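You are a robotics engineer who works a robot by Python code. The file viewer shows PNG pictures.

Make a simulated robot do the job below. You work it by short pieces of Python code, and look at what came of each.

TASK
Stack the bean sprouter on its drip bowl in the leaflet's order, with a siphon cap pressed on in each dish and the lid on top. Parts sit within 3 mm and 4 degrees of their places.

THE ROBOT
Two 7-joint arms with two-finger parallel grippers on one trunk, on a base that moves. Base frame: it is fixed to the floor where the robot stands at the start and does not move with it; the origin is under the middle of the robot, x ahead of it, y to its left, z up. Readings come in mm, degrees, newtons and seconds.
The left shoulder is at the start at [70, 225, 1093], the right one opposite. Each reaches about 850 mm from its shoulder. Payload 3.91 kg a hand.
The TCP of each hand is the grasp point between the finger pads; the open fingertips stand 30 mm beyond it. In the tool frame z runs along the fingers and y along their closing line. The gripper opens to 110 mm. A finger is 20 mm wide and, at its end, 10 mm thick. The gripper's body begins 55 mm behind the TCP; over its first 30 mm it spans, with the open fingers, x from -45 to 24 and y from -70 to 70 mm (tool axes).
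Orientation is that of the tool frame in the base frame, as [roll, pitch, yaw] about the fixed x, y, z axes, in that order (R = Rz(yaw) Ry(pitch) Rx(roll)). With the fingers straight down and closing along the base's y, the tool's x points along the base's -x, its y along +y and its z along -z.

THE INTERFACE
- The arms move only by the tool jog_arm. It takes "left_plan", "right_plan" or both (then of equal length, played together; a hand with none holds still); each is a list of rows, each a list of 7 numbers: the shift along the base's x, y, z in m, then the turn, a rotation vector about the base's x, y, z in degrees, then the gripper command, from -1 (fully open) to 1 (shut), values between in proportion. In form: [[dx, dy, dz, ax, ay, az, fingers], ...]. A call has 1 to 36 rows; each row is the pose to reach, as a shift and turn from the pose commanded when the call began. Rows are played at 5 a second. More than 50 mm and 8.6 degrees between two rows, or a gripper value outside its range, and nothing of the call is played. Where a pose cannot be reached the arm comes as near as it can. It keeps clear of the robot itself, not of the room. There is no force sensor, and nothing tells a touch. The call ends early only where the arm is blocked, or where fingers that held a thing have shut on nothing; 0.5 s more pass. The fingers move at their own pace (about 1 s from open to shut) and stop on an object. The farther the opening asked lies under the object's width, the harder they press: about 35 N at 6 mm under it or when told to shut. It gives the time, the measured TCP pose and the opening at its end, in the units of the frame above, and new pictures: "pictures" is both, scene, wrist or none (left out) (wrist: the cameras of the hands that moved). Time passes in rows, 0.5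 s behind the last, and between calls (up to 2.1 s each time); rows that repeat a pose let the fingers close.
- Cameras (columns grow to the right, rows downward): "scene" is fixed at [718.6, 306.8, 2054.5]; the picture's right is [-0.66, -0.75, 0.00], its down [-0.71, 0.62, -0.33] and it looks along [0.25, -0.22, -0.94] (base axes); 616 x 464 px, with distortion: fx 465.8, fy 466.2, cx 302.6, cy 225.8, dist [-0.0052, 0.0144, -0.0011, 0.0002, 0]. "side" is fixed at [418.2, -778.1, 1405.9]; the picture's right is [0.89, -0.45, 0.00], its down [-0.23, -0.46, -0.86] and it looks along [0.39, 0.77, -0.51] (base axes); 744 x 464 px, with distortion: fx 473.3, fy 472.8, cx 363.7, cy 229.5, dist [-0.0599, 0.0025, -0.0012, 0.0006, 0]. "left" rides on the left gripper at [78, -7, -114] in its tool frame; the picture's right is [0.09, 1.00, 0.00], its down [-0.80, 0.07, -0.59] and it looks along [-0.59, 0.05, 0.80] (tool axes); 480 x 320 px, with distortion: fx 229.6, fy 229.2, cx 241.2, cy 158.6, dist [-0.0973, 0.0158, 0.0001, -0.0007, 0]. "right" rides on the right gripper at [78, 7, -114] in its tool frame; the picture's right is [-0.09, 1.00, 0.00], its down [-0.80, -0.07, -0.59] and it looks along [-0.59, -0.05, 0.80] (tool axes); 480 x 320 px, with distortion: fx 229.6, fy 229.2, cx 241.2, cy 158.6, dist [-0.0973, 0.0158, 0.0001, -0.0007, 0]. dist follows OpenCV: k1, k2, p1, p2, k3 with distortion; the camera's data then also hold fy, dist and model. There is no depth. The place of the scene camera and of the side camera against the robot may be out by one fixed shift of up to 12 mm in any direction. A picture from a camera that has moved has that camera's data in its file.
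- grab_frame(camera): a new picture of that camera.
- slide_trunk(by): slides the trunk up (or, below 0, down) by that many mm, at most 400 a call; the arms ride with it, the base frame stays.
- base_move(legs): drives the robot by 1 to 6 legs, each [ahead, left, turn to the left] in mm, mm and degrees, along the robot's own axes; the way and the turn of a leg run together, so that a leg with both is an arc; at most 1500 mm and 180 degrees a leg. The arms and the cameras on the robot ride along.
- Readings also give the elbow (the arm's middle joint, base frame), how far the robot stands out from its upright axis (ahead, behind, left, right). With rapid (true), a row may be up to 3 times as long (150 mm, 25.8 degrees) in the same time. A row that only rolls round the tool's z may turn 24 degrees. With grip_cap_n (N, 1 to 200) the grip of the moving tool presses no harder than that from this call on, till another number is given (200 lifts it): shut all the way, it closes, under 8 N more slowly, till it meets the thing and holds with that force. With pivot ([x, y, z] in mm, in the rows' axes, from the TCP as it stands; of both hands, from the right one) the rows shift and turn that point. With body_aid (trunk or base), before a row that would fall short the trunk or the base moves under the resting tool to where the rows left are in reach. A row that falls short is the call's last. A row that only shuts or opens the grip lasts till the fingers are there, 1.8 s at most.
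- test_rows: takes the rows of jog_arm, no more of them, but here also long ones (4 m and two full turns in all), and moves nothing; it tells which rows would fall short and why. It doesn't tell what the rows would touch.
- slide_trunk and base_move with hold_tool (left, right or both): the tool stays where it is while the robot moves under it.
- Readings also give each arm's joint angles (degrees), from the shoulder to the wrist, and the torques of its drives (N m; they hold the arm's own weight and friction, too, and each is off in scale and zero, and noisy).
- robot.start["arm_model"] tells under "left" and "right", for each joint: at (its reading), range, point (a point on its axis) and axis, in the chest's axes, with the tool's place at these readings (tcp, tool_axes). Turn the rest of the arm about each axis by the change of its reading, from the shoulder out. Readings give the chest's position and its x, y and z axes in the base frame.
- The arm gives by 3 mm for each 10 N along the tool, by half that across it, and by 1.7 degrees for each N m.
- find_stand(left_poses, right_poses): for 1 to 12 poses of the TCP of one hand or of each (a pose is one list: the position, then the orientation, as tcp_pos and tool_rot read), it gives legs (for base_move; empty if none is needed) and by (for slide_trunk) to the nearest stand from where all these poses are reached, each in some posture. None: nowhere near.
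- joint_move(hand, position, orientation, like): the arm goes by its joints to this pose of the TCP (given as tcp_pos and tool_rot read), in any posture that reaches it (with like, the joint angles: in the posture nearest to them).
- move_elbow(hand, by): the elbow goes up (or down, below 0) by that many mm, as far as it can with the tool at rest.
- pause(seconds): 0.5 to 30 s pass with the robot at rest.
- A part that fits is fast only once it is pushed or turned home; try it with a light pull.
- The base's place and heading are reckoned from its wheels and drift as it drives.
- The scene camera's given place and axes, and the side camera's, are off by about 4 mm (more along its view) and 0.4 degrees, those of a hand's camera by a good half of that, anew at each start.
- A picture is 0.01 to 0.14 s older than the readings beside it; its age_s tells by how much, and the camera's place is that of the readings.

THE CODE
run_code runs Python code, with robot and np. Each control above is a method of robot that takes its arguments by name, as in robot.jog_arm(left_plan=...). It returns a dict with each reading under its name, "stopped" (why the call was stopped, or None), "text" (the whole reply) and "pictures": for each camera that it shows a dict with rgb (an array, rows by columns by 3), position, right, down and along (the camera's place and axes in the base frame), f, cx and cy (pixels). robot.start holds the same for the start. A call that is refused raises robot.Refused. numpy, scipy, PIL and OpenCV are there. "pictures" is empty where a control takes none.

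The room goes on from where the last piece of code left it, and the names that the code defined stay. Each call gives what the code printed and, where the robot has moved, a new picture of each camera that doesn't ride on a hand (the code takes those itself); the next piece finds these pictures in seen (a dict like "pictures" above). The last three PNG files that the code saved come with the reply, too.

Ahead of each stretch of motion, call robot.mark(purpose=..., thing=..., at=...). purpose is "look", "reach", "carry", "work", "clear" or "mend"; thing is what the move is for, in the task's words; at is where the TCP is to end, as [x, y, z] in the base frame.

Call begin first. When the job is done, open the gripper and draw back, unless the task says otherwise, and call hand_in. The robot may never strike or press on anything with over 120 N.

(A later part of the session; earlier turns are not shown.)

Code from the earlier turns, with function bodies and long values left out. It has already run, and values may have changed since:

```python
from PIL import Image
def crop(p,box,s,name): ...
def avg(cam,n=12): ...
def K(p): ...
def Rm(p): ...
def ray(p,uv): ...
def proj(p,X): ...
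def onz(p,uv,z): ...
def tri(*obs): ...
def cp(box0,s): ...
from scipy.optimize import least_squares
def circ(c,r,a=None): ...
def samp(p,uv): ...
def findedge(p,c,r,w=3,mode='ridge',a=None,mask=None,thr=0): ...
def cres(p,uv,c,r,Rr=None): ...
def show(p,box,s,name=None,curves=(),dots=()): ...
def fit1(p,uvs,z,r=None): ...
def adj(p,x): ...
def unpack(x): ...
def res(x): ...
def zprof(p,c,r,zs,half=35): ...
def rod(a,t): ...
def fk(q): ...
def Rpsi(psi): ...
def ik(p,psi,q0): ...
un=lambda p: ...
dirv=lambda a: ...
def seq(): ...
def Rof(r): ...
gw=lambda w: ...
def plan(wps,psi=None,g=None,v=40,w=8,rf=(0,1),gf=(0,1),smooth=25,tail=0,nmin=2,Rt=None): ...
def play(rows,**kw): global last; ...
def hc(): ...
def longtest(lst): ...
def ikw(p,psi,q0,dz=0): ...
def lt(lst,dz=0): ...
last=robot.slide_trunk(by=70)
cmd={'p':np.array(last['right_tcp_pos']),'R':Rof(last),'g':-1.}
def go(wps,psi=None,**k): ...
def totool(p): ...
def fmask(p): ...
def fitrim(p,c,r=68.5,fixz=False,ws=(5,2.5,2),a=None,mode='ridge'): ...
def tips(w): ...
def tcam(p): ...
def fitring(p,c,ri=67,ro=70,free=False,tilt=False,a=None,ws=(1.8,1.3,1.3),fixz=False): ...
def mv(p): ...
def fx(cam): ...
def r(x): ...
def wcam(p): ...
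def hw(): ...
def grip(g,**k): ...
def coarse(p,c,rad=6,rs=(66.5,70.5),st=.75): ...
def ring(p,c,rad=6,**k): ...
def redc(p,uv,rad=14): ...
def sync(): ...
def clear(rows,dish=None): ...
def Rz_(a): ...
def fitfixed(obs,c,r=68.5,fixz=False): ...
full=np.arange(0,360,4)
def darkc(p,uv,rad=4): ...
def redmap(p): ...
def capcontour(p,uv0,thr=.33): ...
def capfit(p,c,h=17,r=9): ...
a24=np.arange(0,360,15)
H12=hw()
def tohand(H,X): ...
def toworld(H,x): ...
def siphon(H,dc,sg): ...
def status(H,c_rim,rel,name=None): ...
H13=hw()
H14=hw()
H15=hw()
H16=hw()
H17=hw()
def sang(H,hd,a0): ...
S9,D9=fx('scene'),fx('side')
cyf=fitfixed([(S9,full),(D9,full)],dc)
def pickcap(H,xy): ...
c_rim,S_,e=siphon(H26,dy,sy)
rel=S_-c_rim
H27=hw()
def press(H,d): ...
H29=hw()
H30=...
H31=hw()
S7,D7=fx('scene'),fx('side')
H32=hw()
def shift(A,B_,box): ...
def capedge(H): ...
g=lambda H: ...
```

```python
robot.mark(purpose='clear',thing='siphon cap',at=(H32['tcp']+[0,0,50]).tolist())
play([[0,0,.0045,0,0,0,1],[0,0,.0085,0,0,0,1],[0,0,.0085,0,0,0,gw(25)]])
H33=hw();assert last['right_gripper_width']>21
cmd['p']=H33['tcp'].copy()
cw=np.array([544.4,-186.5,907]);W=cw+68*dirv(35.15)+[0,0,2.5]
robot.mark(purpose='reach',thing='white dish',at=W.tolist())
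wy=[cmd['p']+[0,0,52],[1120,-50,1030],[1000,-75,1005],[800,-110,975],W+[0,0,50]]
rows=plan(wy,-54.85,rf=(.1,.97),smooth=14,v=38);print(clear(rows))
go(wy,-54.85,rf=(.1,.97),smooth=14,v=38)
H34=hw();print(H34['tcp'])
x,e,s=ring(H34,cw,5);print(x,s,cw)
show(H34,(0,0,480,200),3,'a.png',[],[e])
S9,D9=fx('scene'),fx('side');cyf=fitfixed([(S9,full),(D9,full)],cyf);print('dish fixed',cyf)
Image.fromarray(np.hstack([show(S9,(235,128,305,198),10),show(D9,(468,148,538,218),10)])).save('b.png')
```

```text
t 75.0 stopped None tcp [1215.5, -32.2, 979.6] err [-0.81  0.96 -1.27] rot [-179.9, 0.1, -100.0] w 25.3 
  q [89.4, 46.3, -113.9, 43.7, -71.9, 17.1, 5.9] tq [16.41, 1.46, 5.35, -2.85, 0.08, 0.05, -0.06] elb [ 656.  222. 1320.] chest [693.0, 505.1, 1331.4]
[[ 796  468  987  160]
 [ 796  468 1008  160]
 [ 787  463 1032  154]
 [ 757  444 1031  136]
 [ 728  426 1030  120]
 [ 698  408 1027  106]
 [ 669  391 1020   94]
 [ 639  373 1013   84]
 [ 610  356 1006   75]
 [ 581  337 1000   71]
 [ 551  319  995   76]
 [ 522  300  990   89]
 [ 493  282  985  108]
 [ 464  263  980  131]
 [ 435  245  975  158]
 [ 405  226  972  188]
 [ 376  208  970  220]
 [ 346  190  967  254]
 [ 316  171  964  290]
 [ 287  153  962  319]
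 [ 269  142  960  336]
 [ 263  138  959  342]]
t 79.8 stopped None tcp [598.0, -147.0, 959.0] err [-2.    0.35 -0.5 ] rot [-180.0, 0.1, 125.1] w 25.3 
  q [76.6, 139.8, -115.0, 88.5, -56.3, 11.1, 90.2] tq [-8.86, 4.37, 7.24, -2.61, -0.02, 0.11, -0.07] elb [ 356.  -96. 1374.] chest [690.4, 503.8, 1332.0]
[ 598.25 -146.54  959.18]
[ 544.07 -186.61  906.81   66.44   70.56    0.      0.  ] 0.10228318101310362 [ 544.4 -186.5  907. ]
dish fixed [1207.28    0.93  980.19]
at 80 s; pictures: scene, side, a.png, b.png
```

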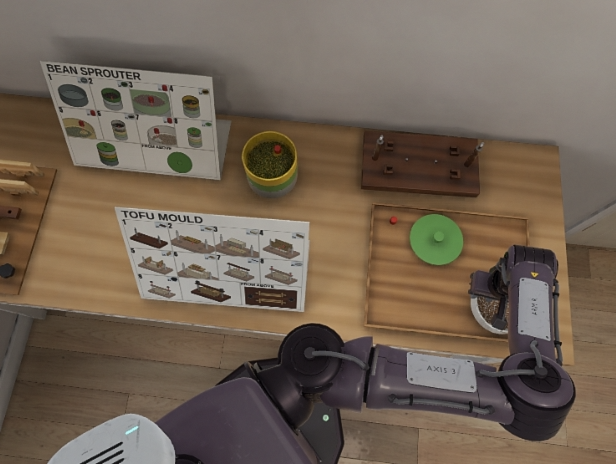

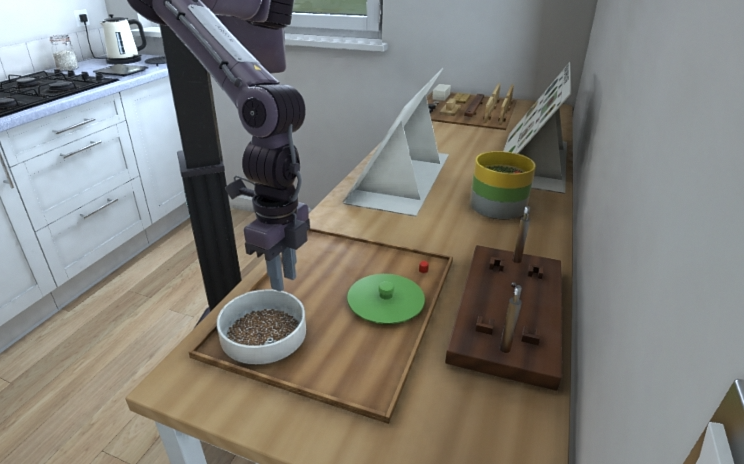

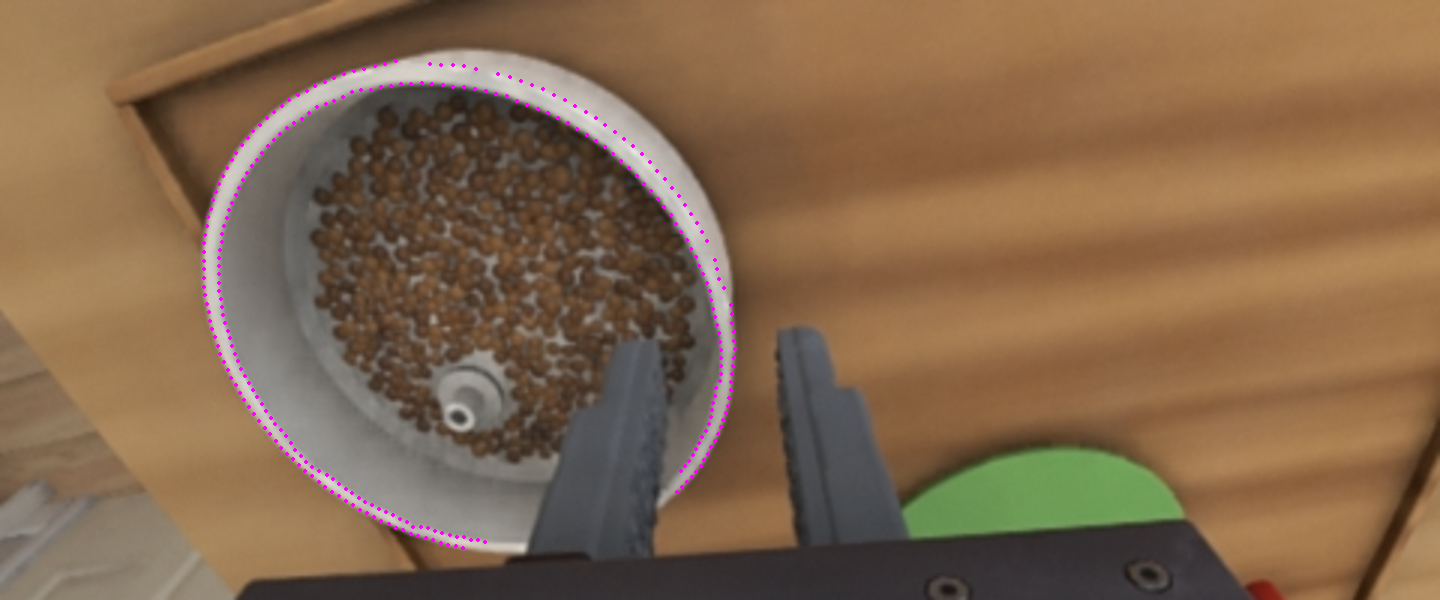

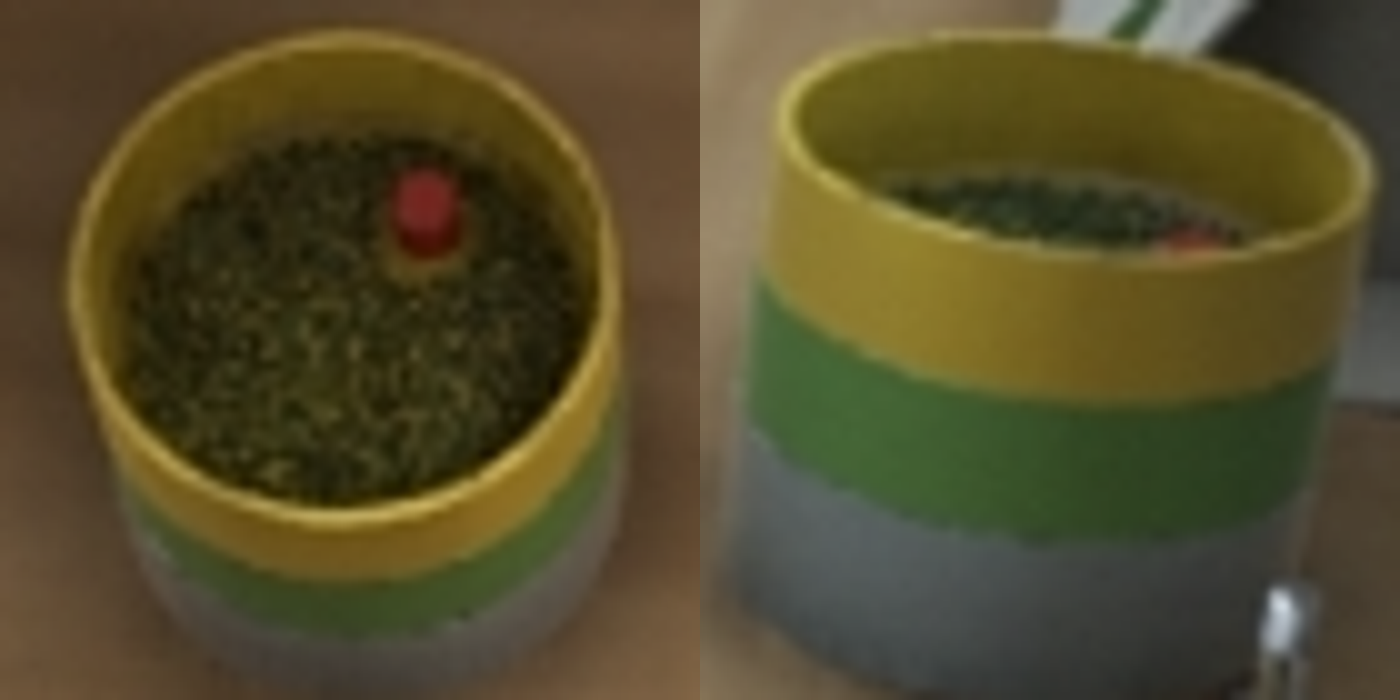

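```python
cw=x[:3];W=cw+68*dirv(35.15)+[0,0,2.5]
cmd['p']=H34['tcp'].copy()
go([W],v=22)
grip(1)
H35=hw();x,e,s=ring(tcam(H35),[0,-68,-2.5],9,tilt=True);print(H35['tcp'],x,s);x2=ring(tcam(H35),x[:3],2)[0];print(x2)
hd=(x[:3]+x2[:3])/2
ah,uv=sang(H35,hd,271.4+54.85+np.degrees(hd[0]/68));print(ah)
show(tcam(H35),(0,0,320,200),4.5,'a.png',[],[e,uv])
psi=406.4-ah; print(psi)
c_st=np.array([1207.1,2.5,980.3])
GP=c_st+[0,0,36.2]-Rz_(psi)@hd
cmd['p']=H35['tcp'].copy()
wy=[cmd['p']+[0,0,55],[810,-90,992],[975,-55,1028],[1030,-32,1037],GP+[0,0,20]]
rows=plan(wy,psi,rf=(0.12,.93),smooth=22,v=32,w=7.5);print(len(rows),robot.test_rows(right_plan=rows)['text']);print(clear(rows,hd))
```

```text
t 81.5 stopped None tcp [600.2, -148.2, 910.5] err [ 0.53 -0.74  1.19] rot [-180.0, 0.1, 125.1] w 25.3 
  q [82.7, 135.5, -124.1, 83.3, -51.2, 9.4, 89.9] tq [-7.91, 2.96, 6.39, -2.19, 0.05, 0.06, 0.02] elb [ 350.  -75. 1347.] chest [690.4, 503.6, 1332.1]
t 82.3 stopped None tcp [599.6, -148.7, 910.3] err [-0.07 -1.24  0.99] rot [-180.0, 0.0, 125.1] w 2.4 
  q [82.6, 135.5, -124.1, 83.3, -51.2, 9.5, 89.8] tq [-8.35, 3.32, 6.48, -1.92, 0.09, 0.04, -0.02] elb [ 350.  -75. 1347.] chest [690.4, 503.6, 1332.1]
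[ 599.55 -148.7   910.84] [ -1.41 -67.83  -3.56  66.43  70.57  -0.23  -0.09] 0.10351280173908807
[ -1.43 -67.52  -3.06  66.44  70.56   0.     0.  ]
siphon r 37.59948108059067
321.4815957921969
84.91840420780306
26 every row is in reach
[[ 262  139  916  343  422  415  549]
 [ 262  139  932  343  422  415  549]
 [ 263  140  957  342  421  414  547]
 [ 279  148  968  326  405  398  530]
 [ 302  159  971  306  375  375  501]
 [ 326  171  974  276  344  352  470]
 [ 349  183  978  247  312  327  439]
 [ 373  195  981  220  280  301  407]
 [ 396  207  984  194  248  274  375]
 [ 420  219  987  170  217  246  341]
 [ 443  231  990  147  186  218  308]
 [ 466  243  994  126  155  191  274]
 [ 489  256 1000  107  127  167  240]
 [ 511  269 1005   90  101  144  206]
 [ 533  282 1011   74   79  124  172]
 [ 556  295 1016   60   64  107  139]
 [ 578  308 1022   49   57   95  105]
 [ 601  321 1027   41   60   88   72]
 [ 625  331 1032   35   74   83   38]
 [ 650  340 1035   35   95   84    4]
 [ 674  349 1037   42  120   90  -29]
 [ 699  359 1038   50  146   95  -61]
 [ 723  368 1039   60  174  100  -93]
 [ 748  378 1039   70  196  109 -120]
 [ 763  384 1040   76  208  115 -136]
 [ 768  386 1040   78  213  117 -140]]
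at 82 s; pictures: scene, side, a.png
```

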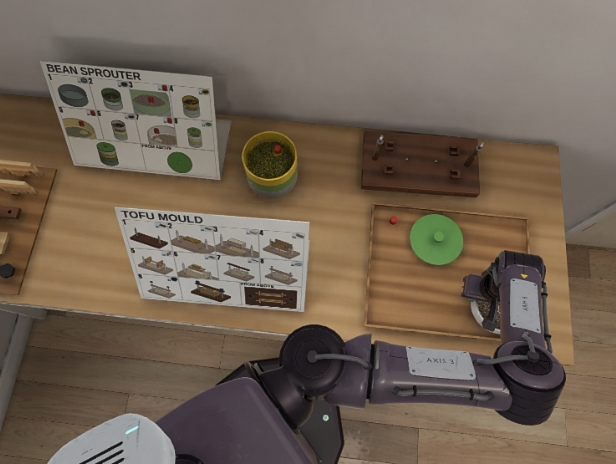

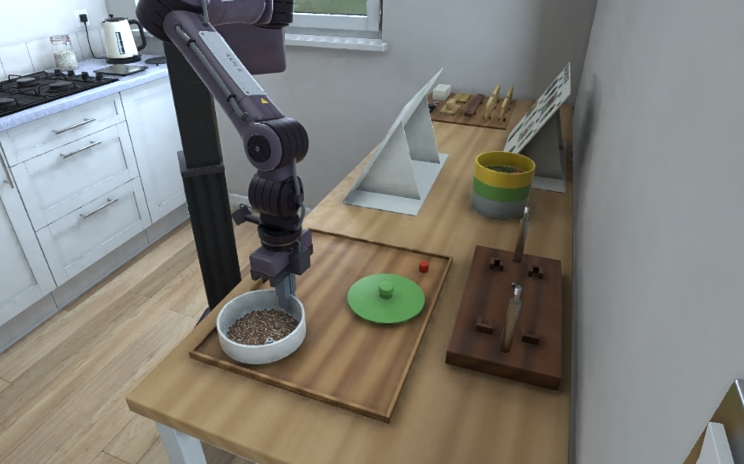

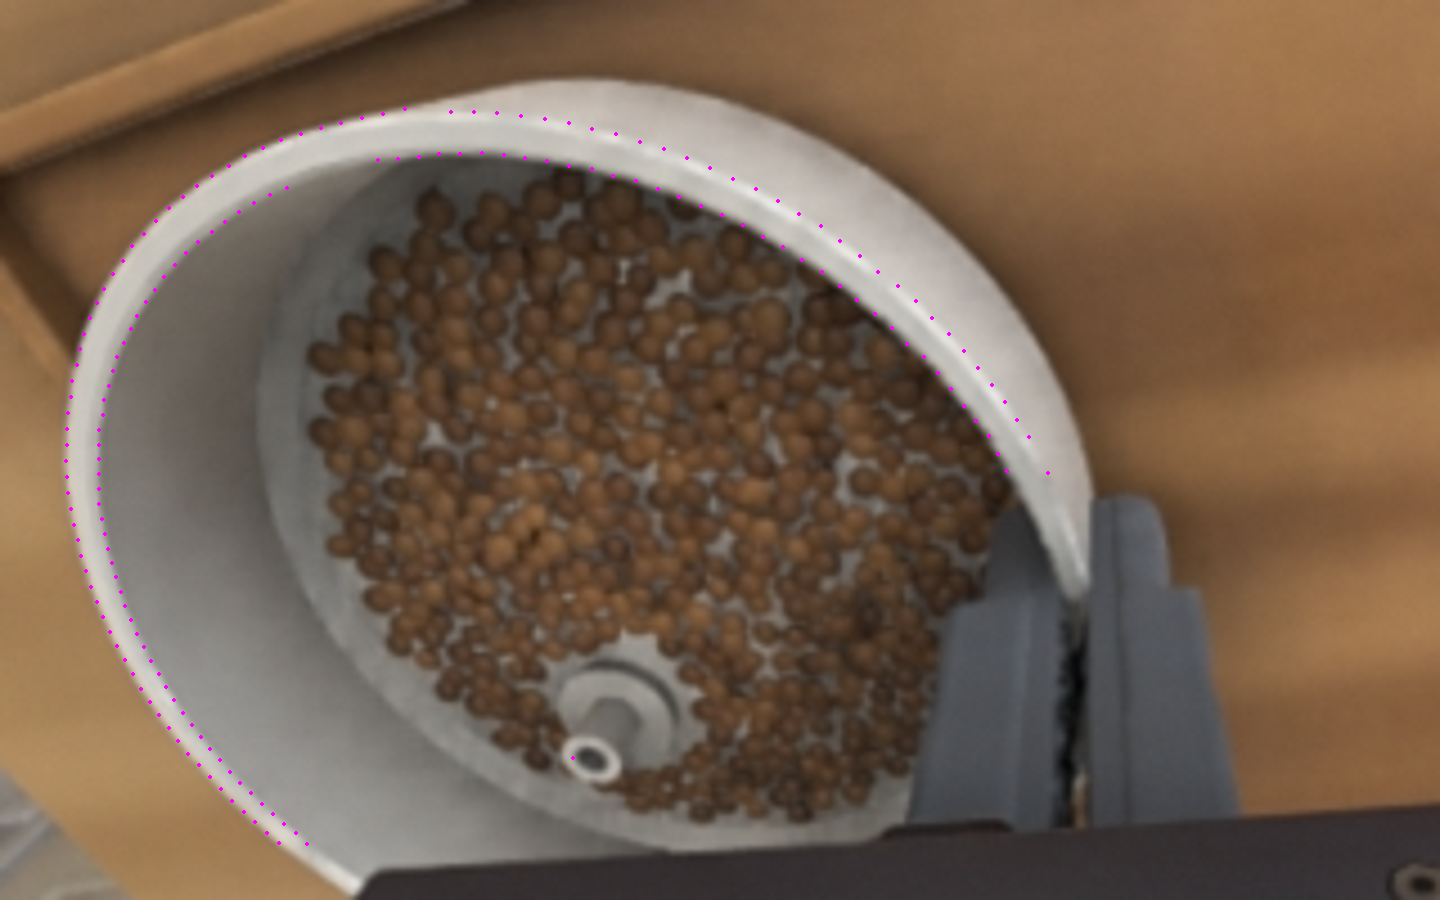

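```python
t=tcam(H35);uv=darkc(t,cp((0,0),4.5)(591,759),4);d=onz(t,uv,hd[2]-21.5)-hd;ah=np.degrees(np.arctan2(d[1],d[0]))%360;print(np.hypot(*d[:2]),ah)
assert abs(ah-325)<2
psi=406.4-ah
GP=c_st+[0,0,36.2]-Rz_(psi)@hd
wy=[cmd['p']+[0,0,55],[810,-90,992],[980,-62,1028],[1036,-38,1038],GP+[0,0,20]]
robot.mark(purpose='carry',thing='white dish',at=GP.tolist())
print(clear(plan(wy,psi,rf=(0.12,.93),smooth=22,v=32,w=7.5),hd).min(0))
go(wy,psi,rf=(0.12,.93),smooth=22,v=32,w=7.5)
H36=hw();print(H36['tcp'],GP); x,e,s=ring(tcam(H36),hd,2,tilt=True);print(x,s)
x2=ring(tcam(H36),x[:3],2)[0];hd=(x[:3]+x2[:3])/2;dc=toworld(H36,hd);print(hd,dc)
D6=fx('side');S6=fx('scene')
print('dish fixed',fitfixed([(S6,np.r_[0:140:3]),(D6,np.r_[190:420:4])],dc),'yellow fixed',cyf)
aa=np.arange(185,272,1.)
e1=findedge(H36,c_st,70.3,2.2,'edge',aa);print('lower rim',fit1(H36,e1,c_st[2],70.4))
e2=findedge(H36,c_st-[0,0,36.2],70.5,2,'edge',aa);print('lower bottom',fit1(H36,e2,c_st[2]-36.2,70.4))
e3=findedge(H36,dc-[0,0,36.2],70.5,2.5,'edge',aa);print('held bottom',fit1(H36,e3,dc[2]-36.2,70.4))
show(H36,(90,5,260,135),8,'a.png',[],[e1,e2,e3])
Image.fromarray(np.hstack([show(S6,(232,115,312,195),9,None,[circ(dc,68.5)]),show(D6,(465,125,545,205),9,None,[circ(dc,68.5)])])).save('b.png')
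```

```text
36.00882267002693 326.02118778696297
[ 262  139  916   44   49   93 -140]
t 88.8 stopped None tcp [1142.0, 17.1, 1038.9] err [ 1.39  1.89 -0.91] rot [180.0, 0.3, -99.8] w 2.4 
  q [-47.8, 129.3, 16.3, 88.6, -51.4, 26.1, 35.5] tq [13.51, 8.1, 6.53, -4.39, 0.2, -0.09, 0.01] elb [ 593.  188. 1449.] chest [692.1, 505.4, 1332.8]
[1142.43   17.2  1039.49] [1140.61   15.21 1019.81]
[ -1.63 -68.07  -3.94  66.42  70.58  -0.28  -0.08] 0.11249073239181452
[ -1.64 -67.87  -3.63] [1209.04    4.05 1035.81]
dish fixed [1209.47    2.09 1034.87] yellow fixed [1207.28    0.93  980.19]
lower rim (array([1207.98,    2.93,  980.3 ]), 70.4)
lower bottom (array([1207.87,    2.5 ,  944.1 ]), 70.4)
held bottom (array([1208.95,    3.94,  999.61]), 70.4)
at 89 s; pictures: scene, side, a.png, b.png
```

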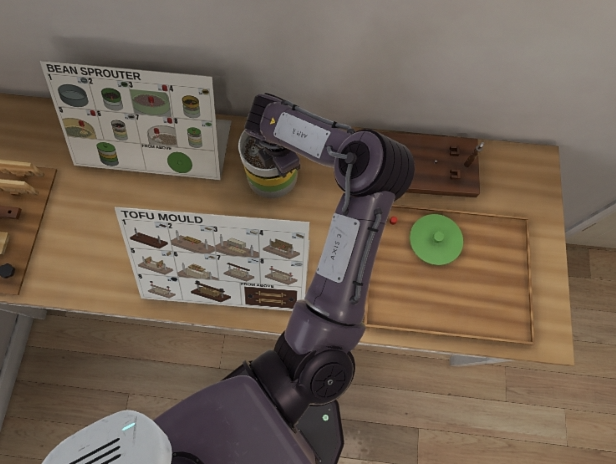

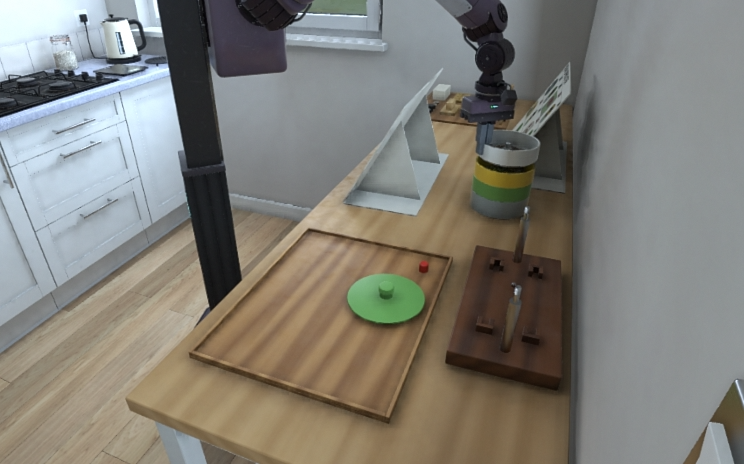

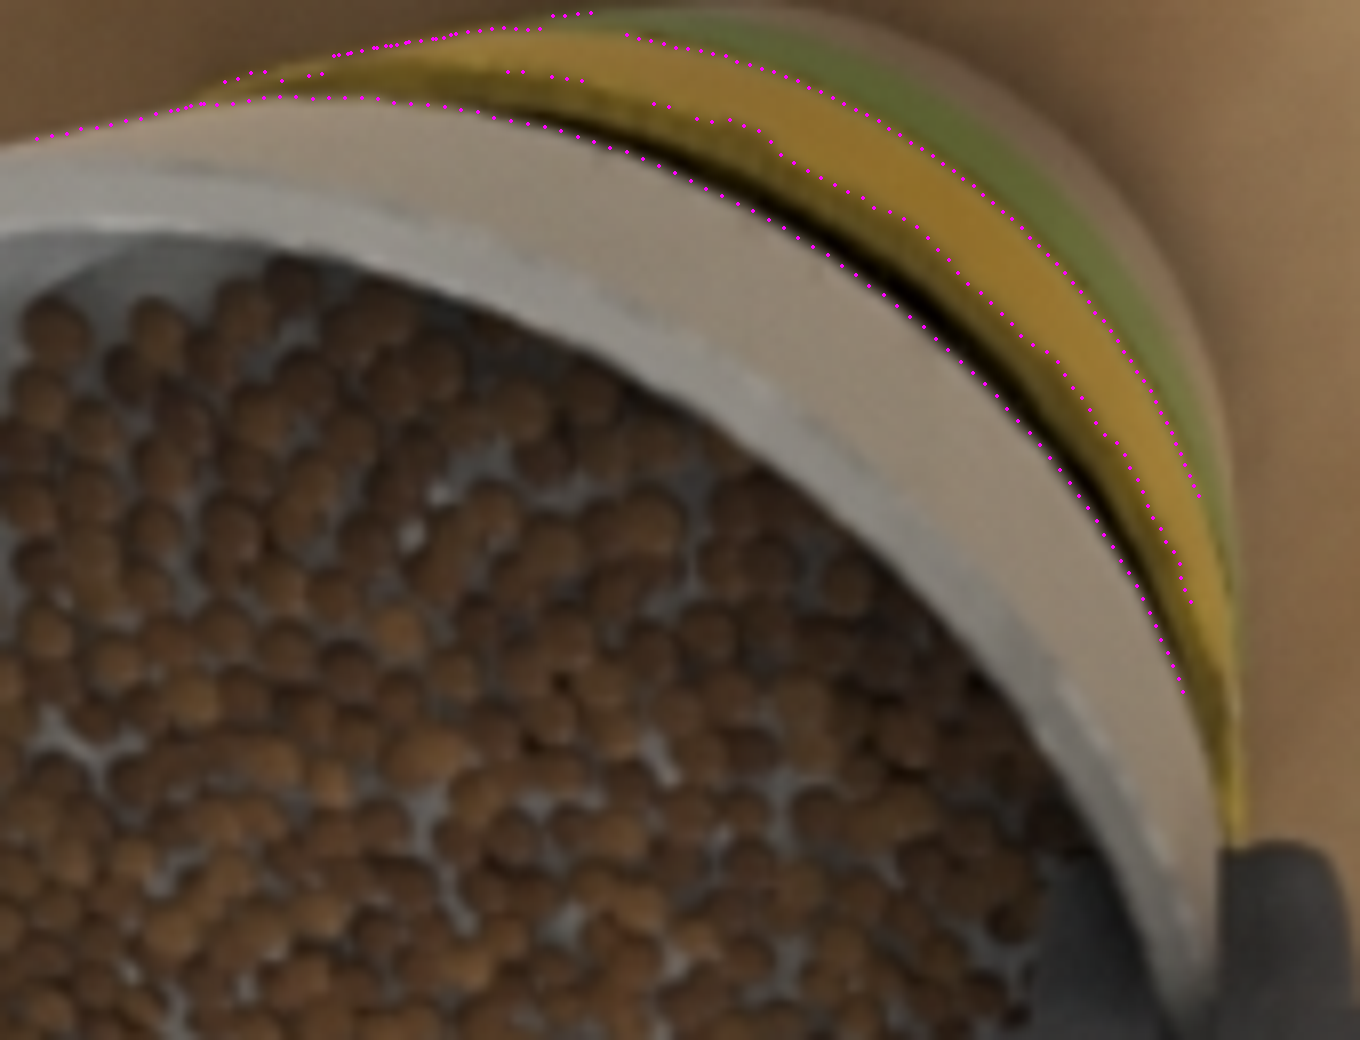

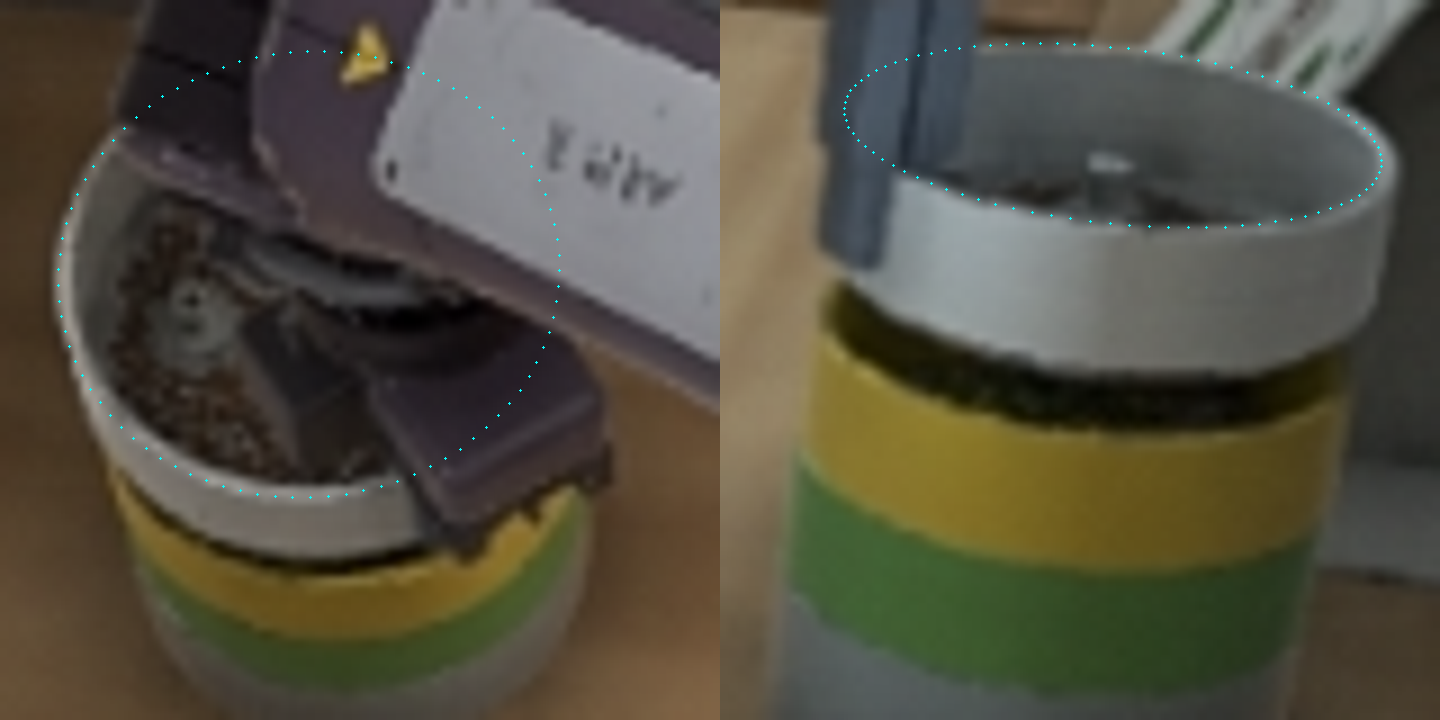

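```python
cmd['p']=H36['tcp'].copy()
go([cmd['p']+[-1.8,-1.,-7],cmd['p']+[-1.8,-1.,-20.3]],v=6,smooth=3)
H37=hw();print(H37['tcp']); x,e,s=ring(tcam(H37),hd,2,tilt=True);print(x,s)
dc=toworld(H37,hd); print(dc)
D7=fx('side');S7=fx('scene')
print('dish fixed',fitfixed([(S7,np.r_[0:140:3]),(D7,np.r_[190:420:4])],dc))
Image.fromarray(np.hstack([show(H37,(100,0,260,144),5),show(D7,(465,132,545,212),9)])).save('a.png')
```

```text
t 90.2 stopped None tcp [1139.9, 14.6, 1020.5] err [-0.73 -1.6   1.31] rot [-179.9, 0.1, -99.8] w 2.4 
  q [-50.9, 129.0, 16.6, 87.8, -49.1, 24.6, 35.9] tq [11.04, 7.75, 5.58, -3.41, 0.17, 0.39, -0.05] elb [ 596.  193. 1438.] chest [691.6, 505.9, 1332.9]
[1140.51   14.76 1020.38]
[ -1.61 -67.99  -3.8   66.43  70.57  -0.31  -0.08] 0.17253451393991545
[1207.12    1.57 1016.96]
dish fixed [1207.48   -0.64 1016.12]
at 90 s; pictures: scene, side, a.png
```

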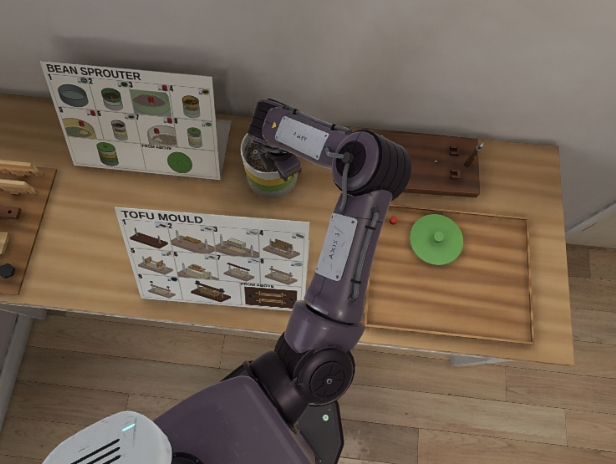

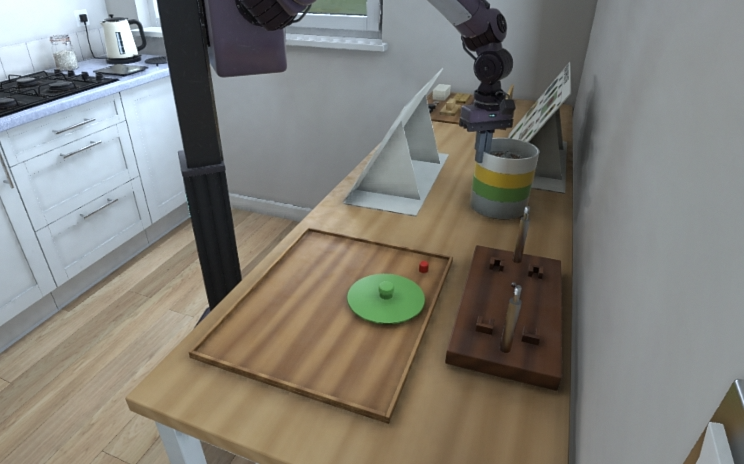

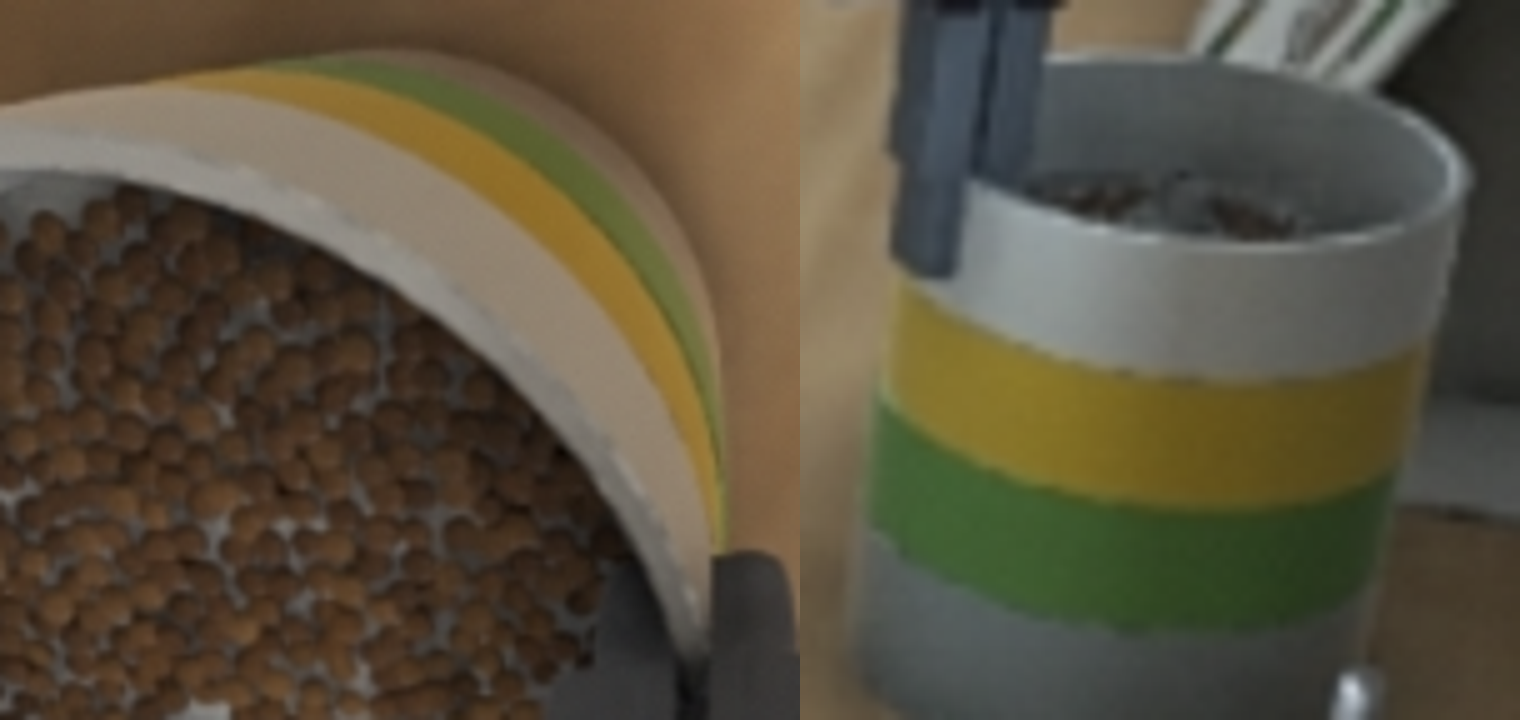

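```python
cmd['p']=H37['tcp']+[0,0,-1]
robot.mark(purpose='clear',thing='white dish',at=(cmd['p']+[0,0,45]).tolist())
play([[-.0002,.001,.0005,0,0,0,1],[-.0002,.001,.0005,0,0,0,gw(26)]])
H38=hw();assert last['right_gripper_width']>20
cmd['p']=H38['tcp'].copy()
c3=np.array([882.8,-149,900.])
robot.mark(purpose='reach',thing='siphon cap',at=c3.tolist())
wy=[cmd['p']+[0,0,47],[1075,-20,1055],[950,-110,980],c3+[0,0,35]]
print(clear(plan(wy,50,rf=(.15,.9),smooth=16,v=35)).min(0))
go(wy,50,g=gw(34),rf=(.15,.9),gf=(.25,1),smooth=16,v=35)
H39=hw();print(H39['tcp']);x,s=capfit(H39,[882.8,-149,881]);print(x,s)
show(H39,(160,50,320,180),7,'a.png',[circ([*x[:2],881],8.8,a24)])
S9,D9=fx('scene'),fx('side');cwf=fitfixed([(S9,full),(D9,full)],dc);print('dish fixed',cwf)
Image.fromarray(np.hstack([show(S9,(235,122,305,197),10),show(D9,(468,135,543,210),10)])).save('b.png')
dw=np.array([1207.2,2.2,1016.4]);sw=dw+36*dirv(46.4)-[0,0,21.5];T=sw+[0,0,36.5]
rows=plan([c3,c3+[0,0,35],[990,-90,1020],[1100,-35,1072],T+[0,0,35],T-[0,0,23]],50,smooth=20,v=35);print(robot.test_rows(right_plan=rows)['text'])
```

```text
t 91.2 stopped None tcp [1139.0, 15.7, 1018.9] err [-1.31 -0.06 -0.98] rot [180.0, 0.1, -99.8] w 26.4 
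  q [-51.0, 129.0, 16.7, 88.0, -49.1, 24.5, 36.1] tq [13.22, 7.43, 5.91, -3.67, 0.05, -0.05, -0.03] elb [ 596.  196. 1437.] chest [692.1, 505.4, 1332.8]
[471 330 935  53]
t 94.5 stopped None tcp [881.1, -149.7, 934.6] err [-1.7 -0.7 -0.4] rot [-179.9, 0.2, -130.0] w 34.5 
  q [1.4, 108.3, -56.5, 89.0, -34.8, 19.1, 34.6] tq [3.98, 18.4, 5.01, -3.11, -0.01, -0.06, 0.0] elb [ 448.  125. 1411.] chest [691.2, 504.2, 1332.4]
[ 882.82 -149.77  934.67]
[ 883.02 -149.32    8.5    17.8 ] 0.09214619271371664
dish fixed [1207.72    0.48 1015.99]
every row is in reach
at 94 s; pictures: scene, side, a.png, b.png
```

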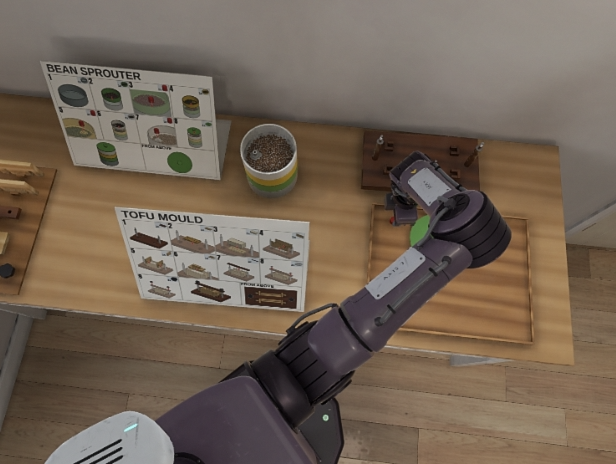

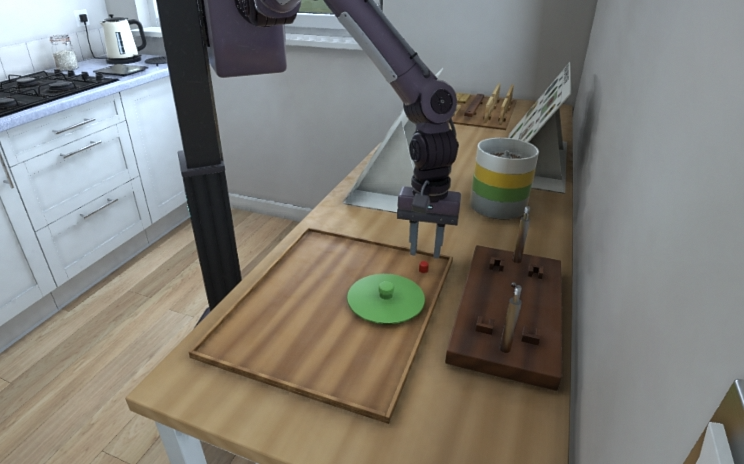

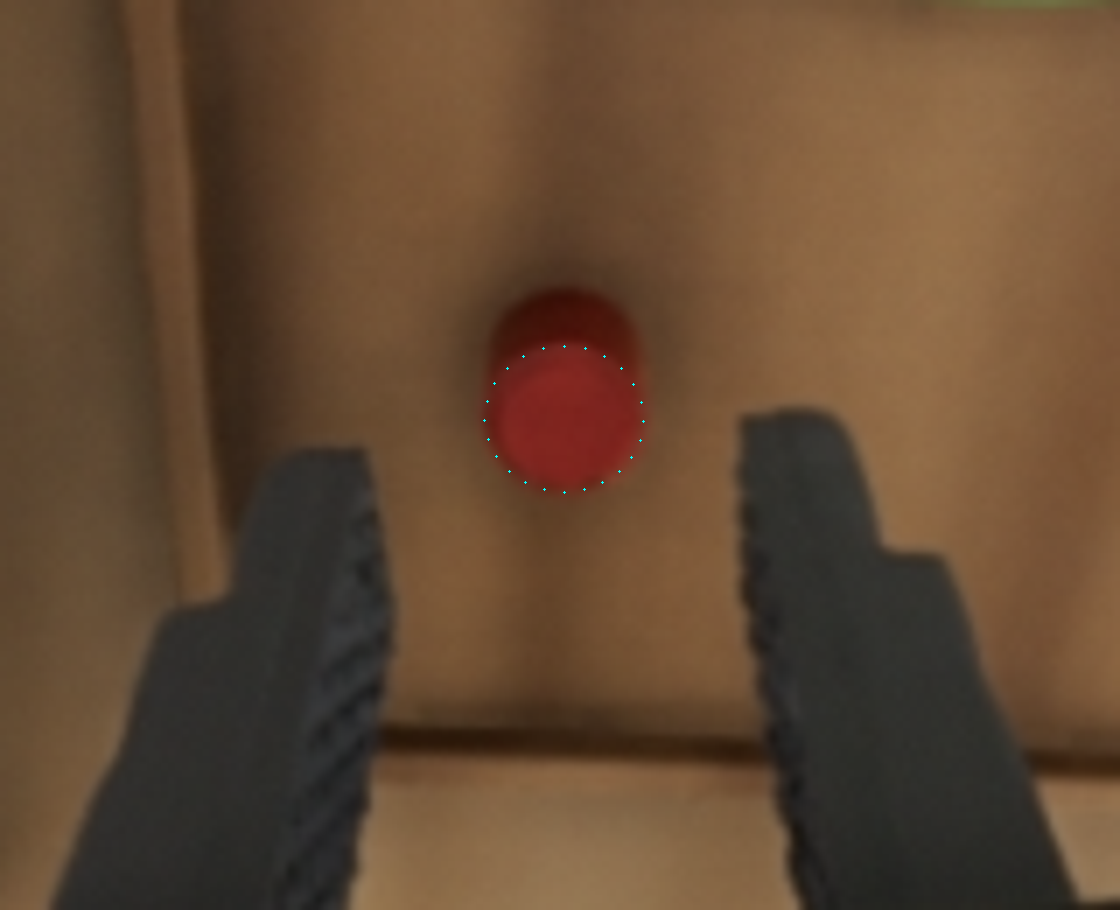

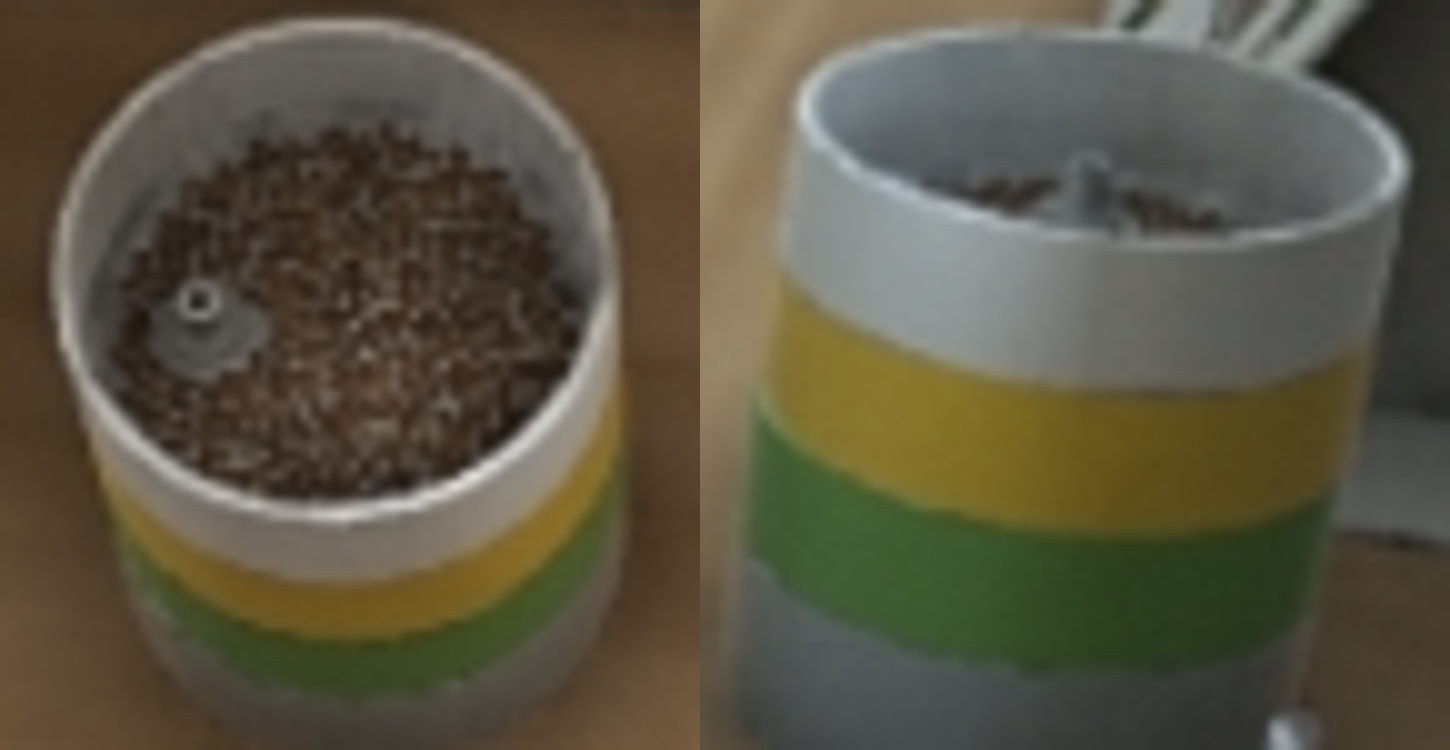

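```python
H40,hcap=pickcap(H39,x)
T=sw-Rz_(50)@hcap
robot.mark(purpose='carry',thing='siphon cap',at=(T-[0,0,13]).tolist())
cmd['p']=H40['tcp'].copy()
wy=[cmd['p']+[0,0,35],[990,-90,1020],[1100,-35,1072],T+[0,0,35]]
print(robot.test_rows(right_plan=plan(wy+[T-[0,0,24]],50,smooth=20,v=35))['text'])
go(wy,50,smooth=20,v=35)
H41=hw();print(H41['tcp'],capedge(H41))
c_rim,S_,e=siphon(H41,dw,sw)
print('cap',toworld(H41,hcap),'delta',S_-toworld(H41,hcap))
show(H41,(100,0,380,190),5,'a.png',[],[e])
cv=[circ(toworld(H41,hcap),8.8,a24),circ(toworld(H41,hcap+[0,0,16.6]),8.8,a24),circ(S_,5,a24),circ(S_-[0,0,13],10,a24)]
show(H41,(205,70,275,150),14,'b.png',cv)
```

```text
t 95.3 stopped None tcp [882.7, -149.8, 898.3] err [-0.32 -0.48 -1.2 ] rot [-180.0, 0.2, -130.0] w 34.5 
  q [-0.5, 102.1, -54.7, 84.6, -35.2, 16.7, 32.5] tq [4.14, 18.47, 4.65, -2.92, 0.17, -0.06, 0.01] elb [ 444.  130. 1381.] chest [691.2, 503.8, 1332.4]
[ 883.79 -150.3   899.04] [-0.39  0.57  8.45 17.77] 0.1527917517539084
t 96.0 stopped None tcp [882.5, -149.7, 898.0] err [-0.52 -0.38 -1.5 ] rot [-180.0, 0.2, -130.0] w 17.1 
  q [-0.5, 102.0, -54.6, 84.4, -35.4, 16.7, 32.4] tq [3.84, 18.46, 4.93, -3.01, 0.06, 0.01, -0.03] elb [ 444.  130. 1378.] chest [691.1, 504.3, 1332.4]
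[ 883.63 -150.22  898.78] [ -0.39  -0.05 -34.51]
every row is in reach
t 99.8 stopped None tcp [1231.9, 29.5, 1065.0] err [-0.34  0.9   0.59] rot [-180.0, 0.3, -130.0] w 17.0 
  q [-61.3, 142.1, 26.7, 66.8, -55.1, 37.2, 63.6] tq [16.18, 5.66, 4.96, -5.71, 0.08, 0.1, -0.05] elb [ 672.  200. 1432.] chest [693.2, 505.3, 1332.0]
[1232.32   29.3  1064.91] 10.34999999999998
rim [1207.64    1.42 1016.44   66.49   70.51    0.      0.  ] 0.10042957539856767
siphon [1232.57   27.52  994.94] r 36.0897580582686 ang 46.329737818685125
cap [1232.23   29.08 1030.4 ] delta [  0.34  -1.55 -35.46]
at 100 s; pictures: scene, side, a.png, b.png
```

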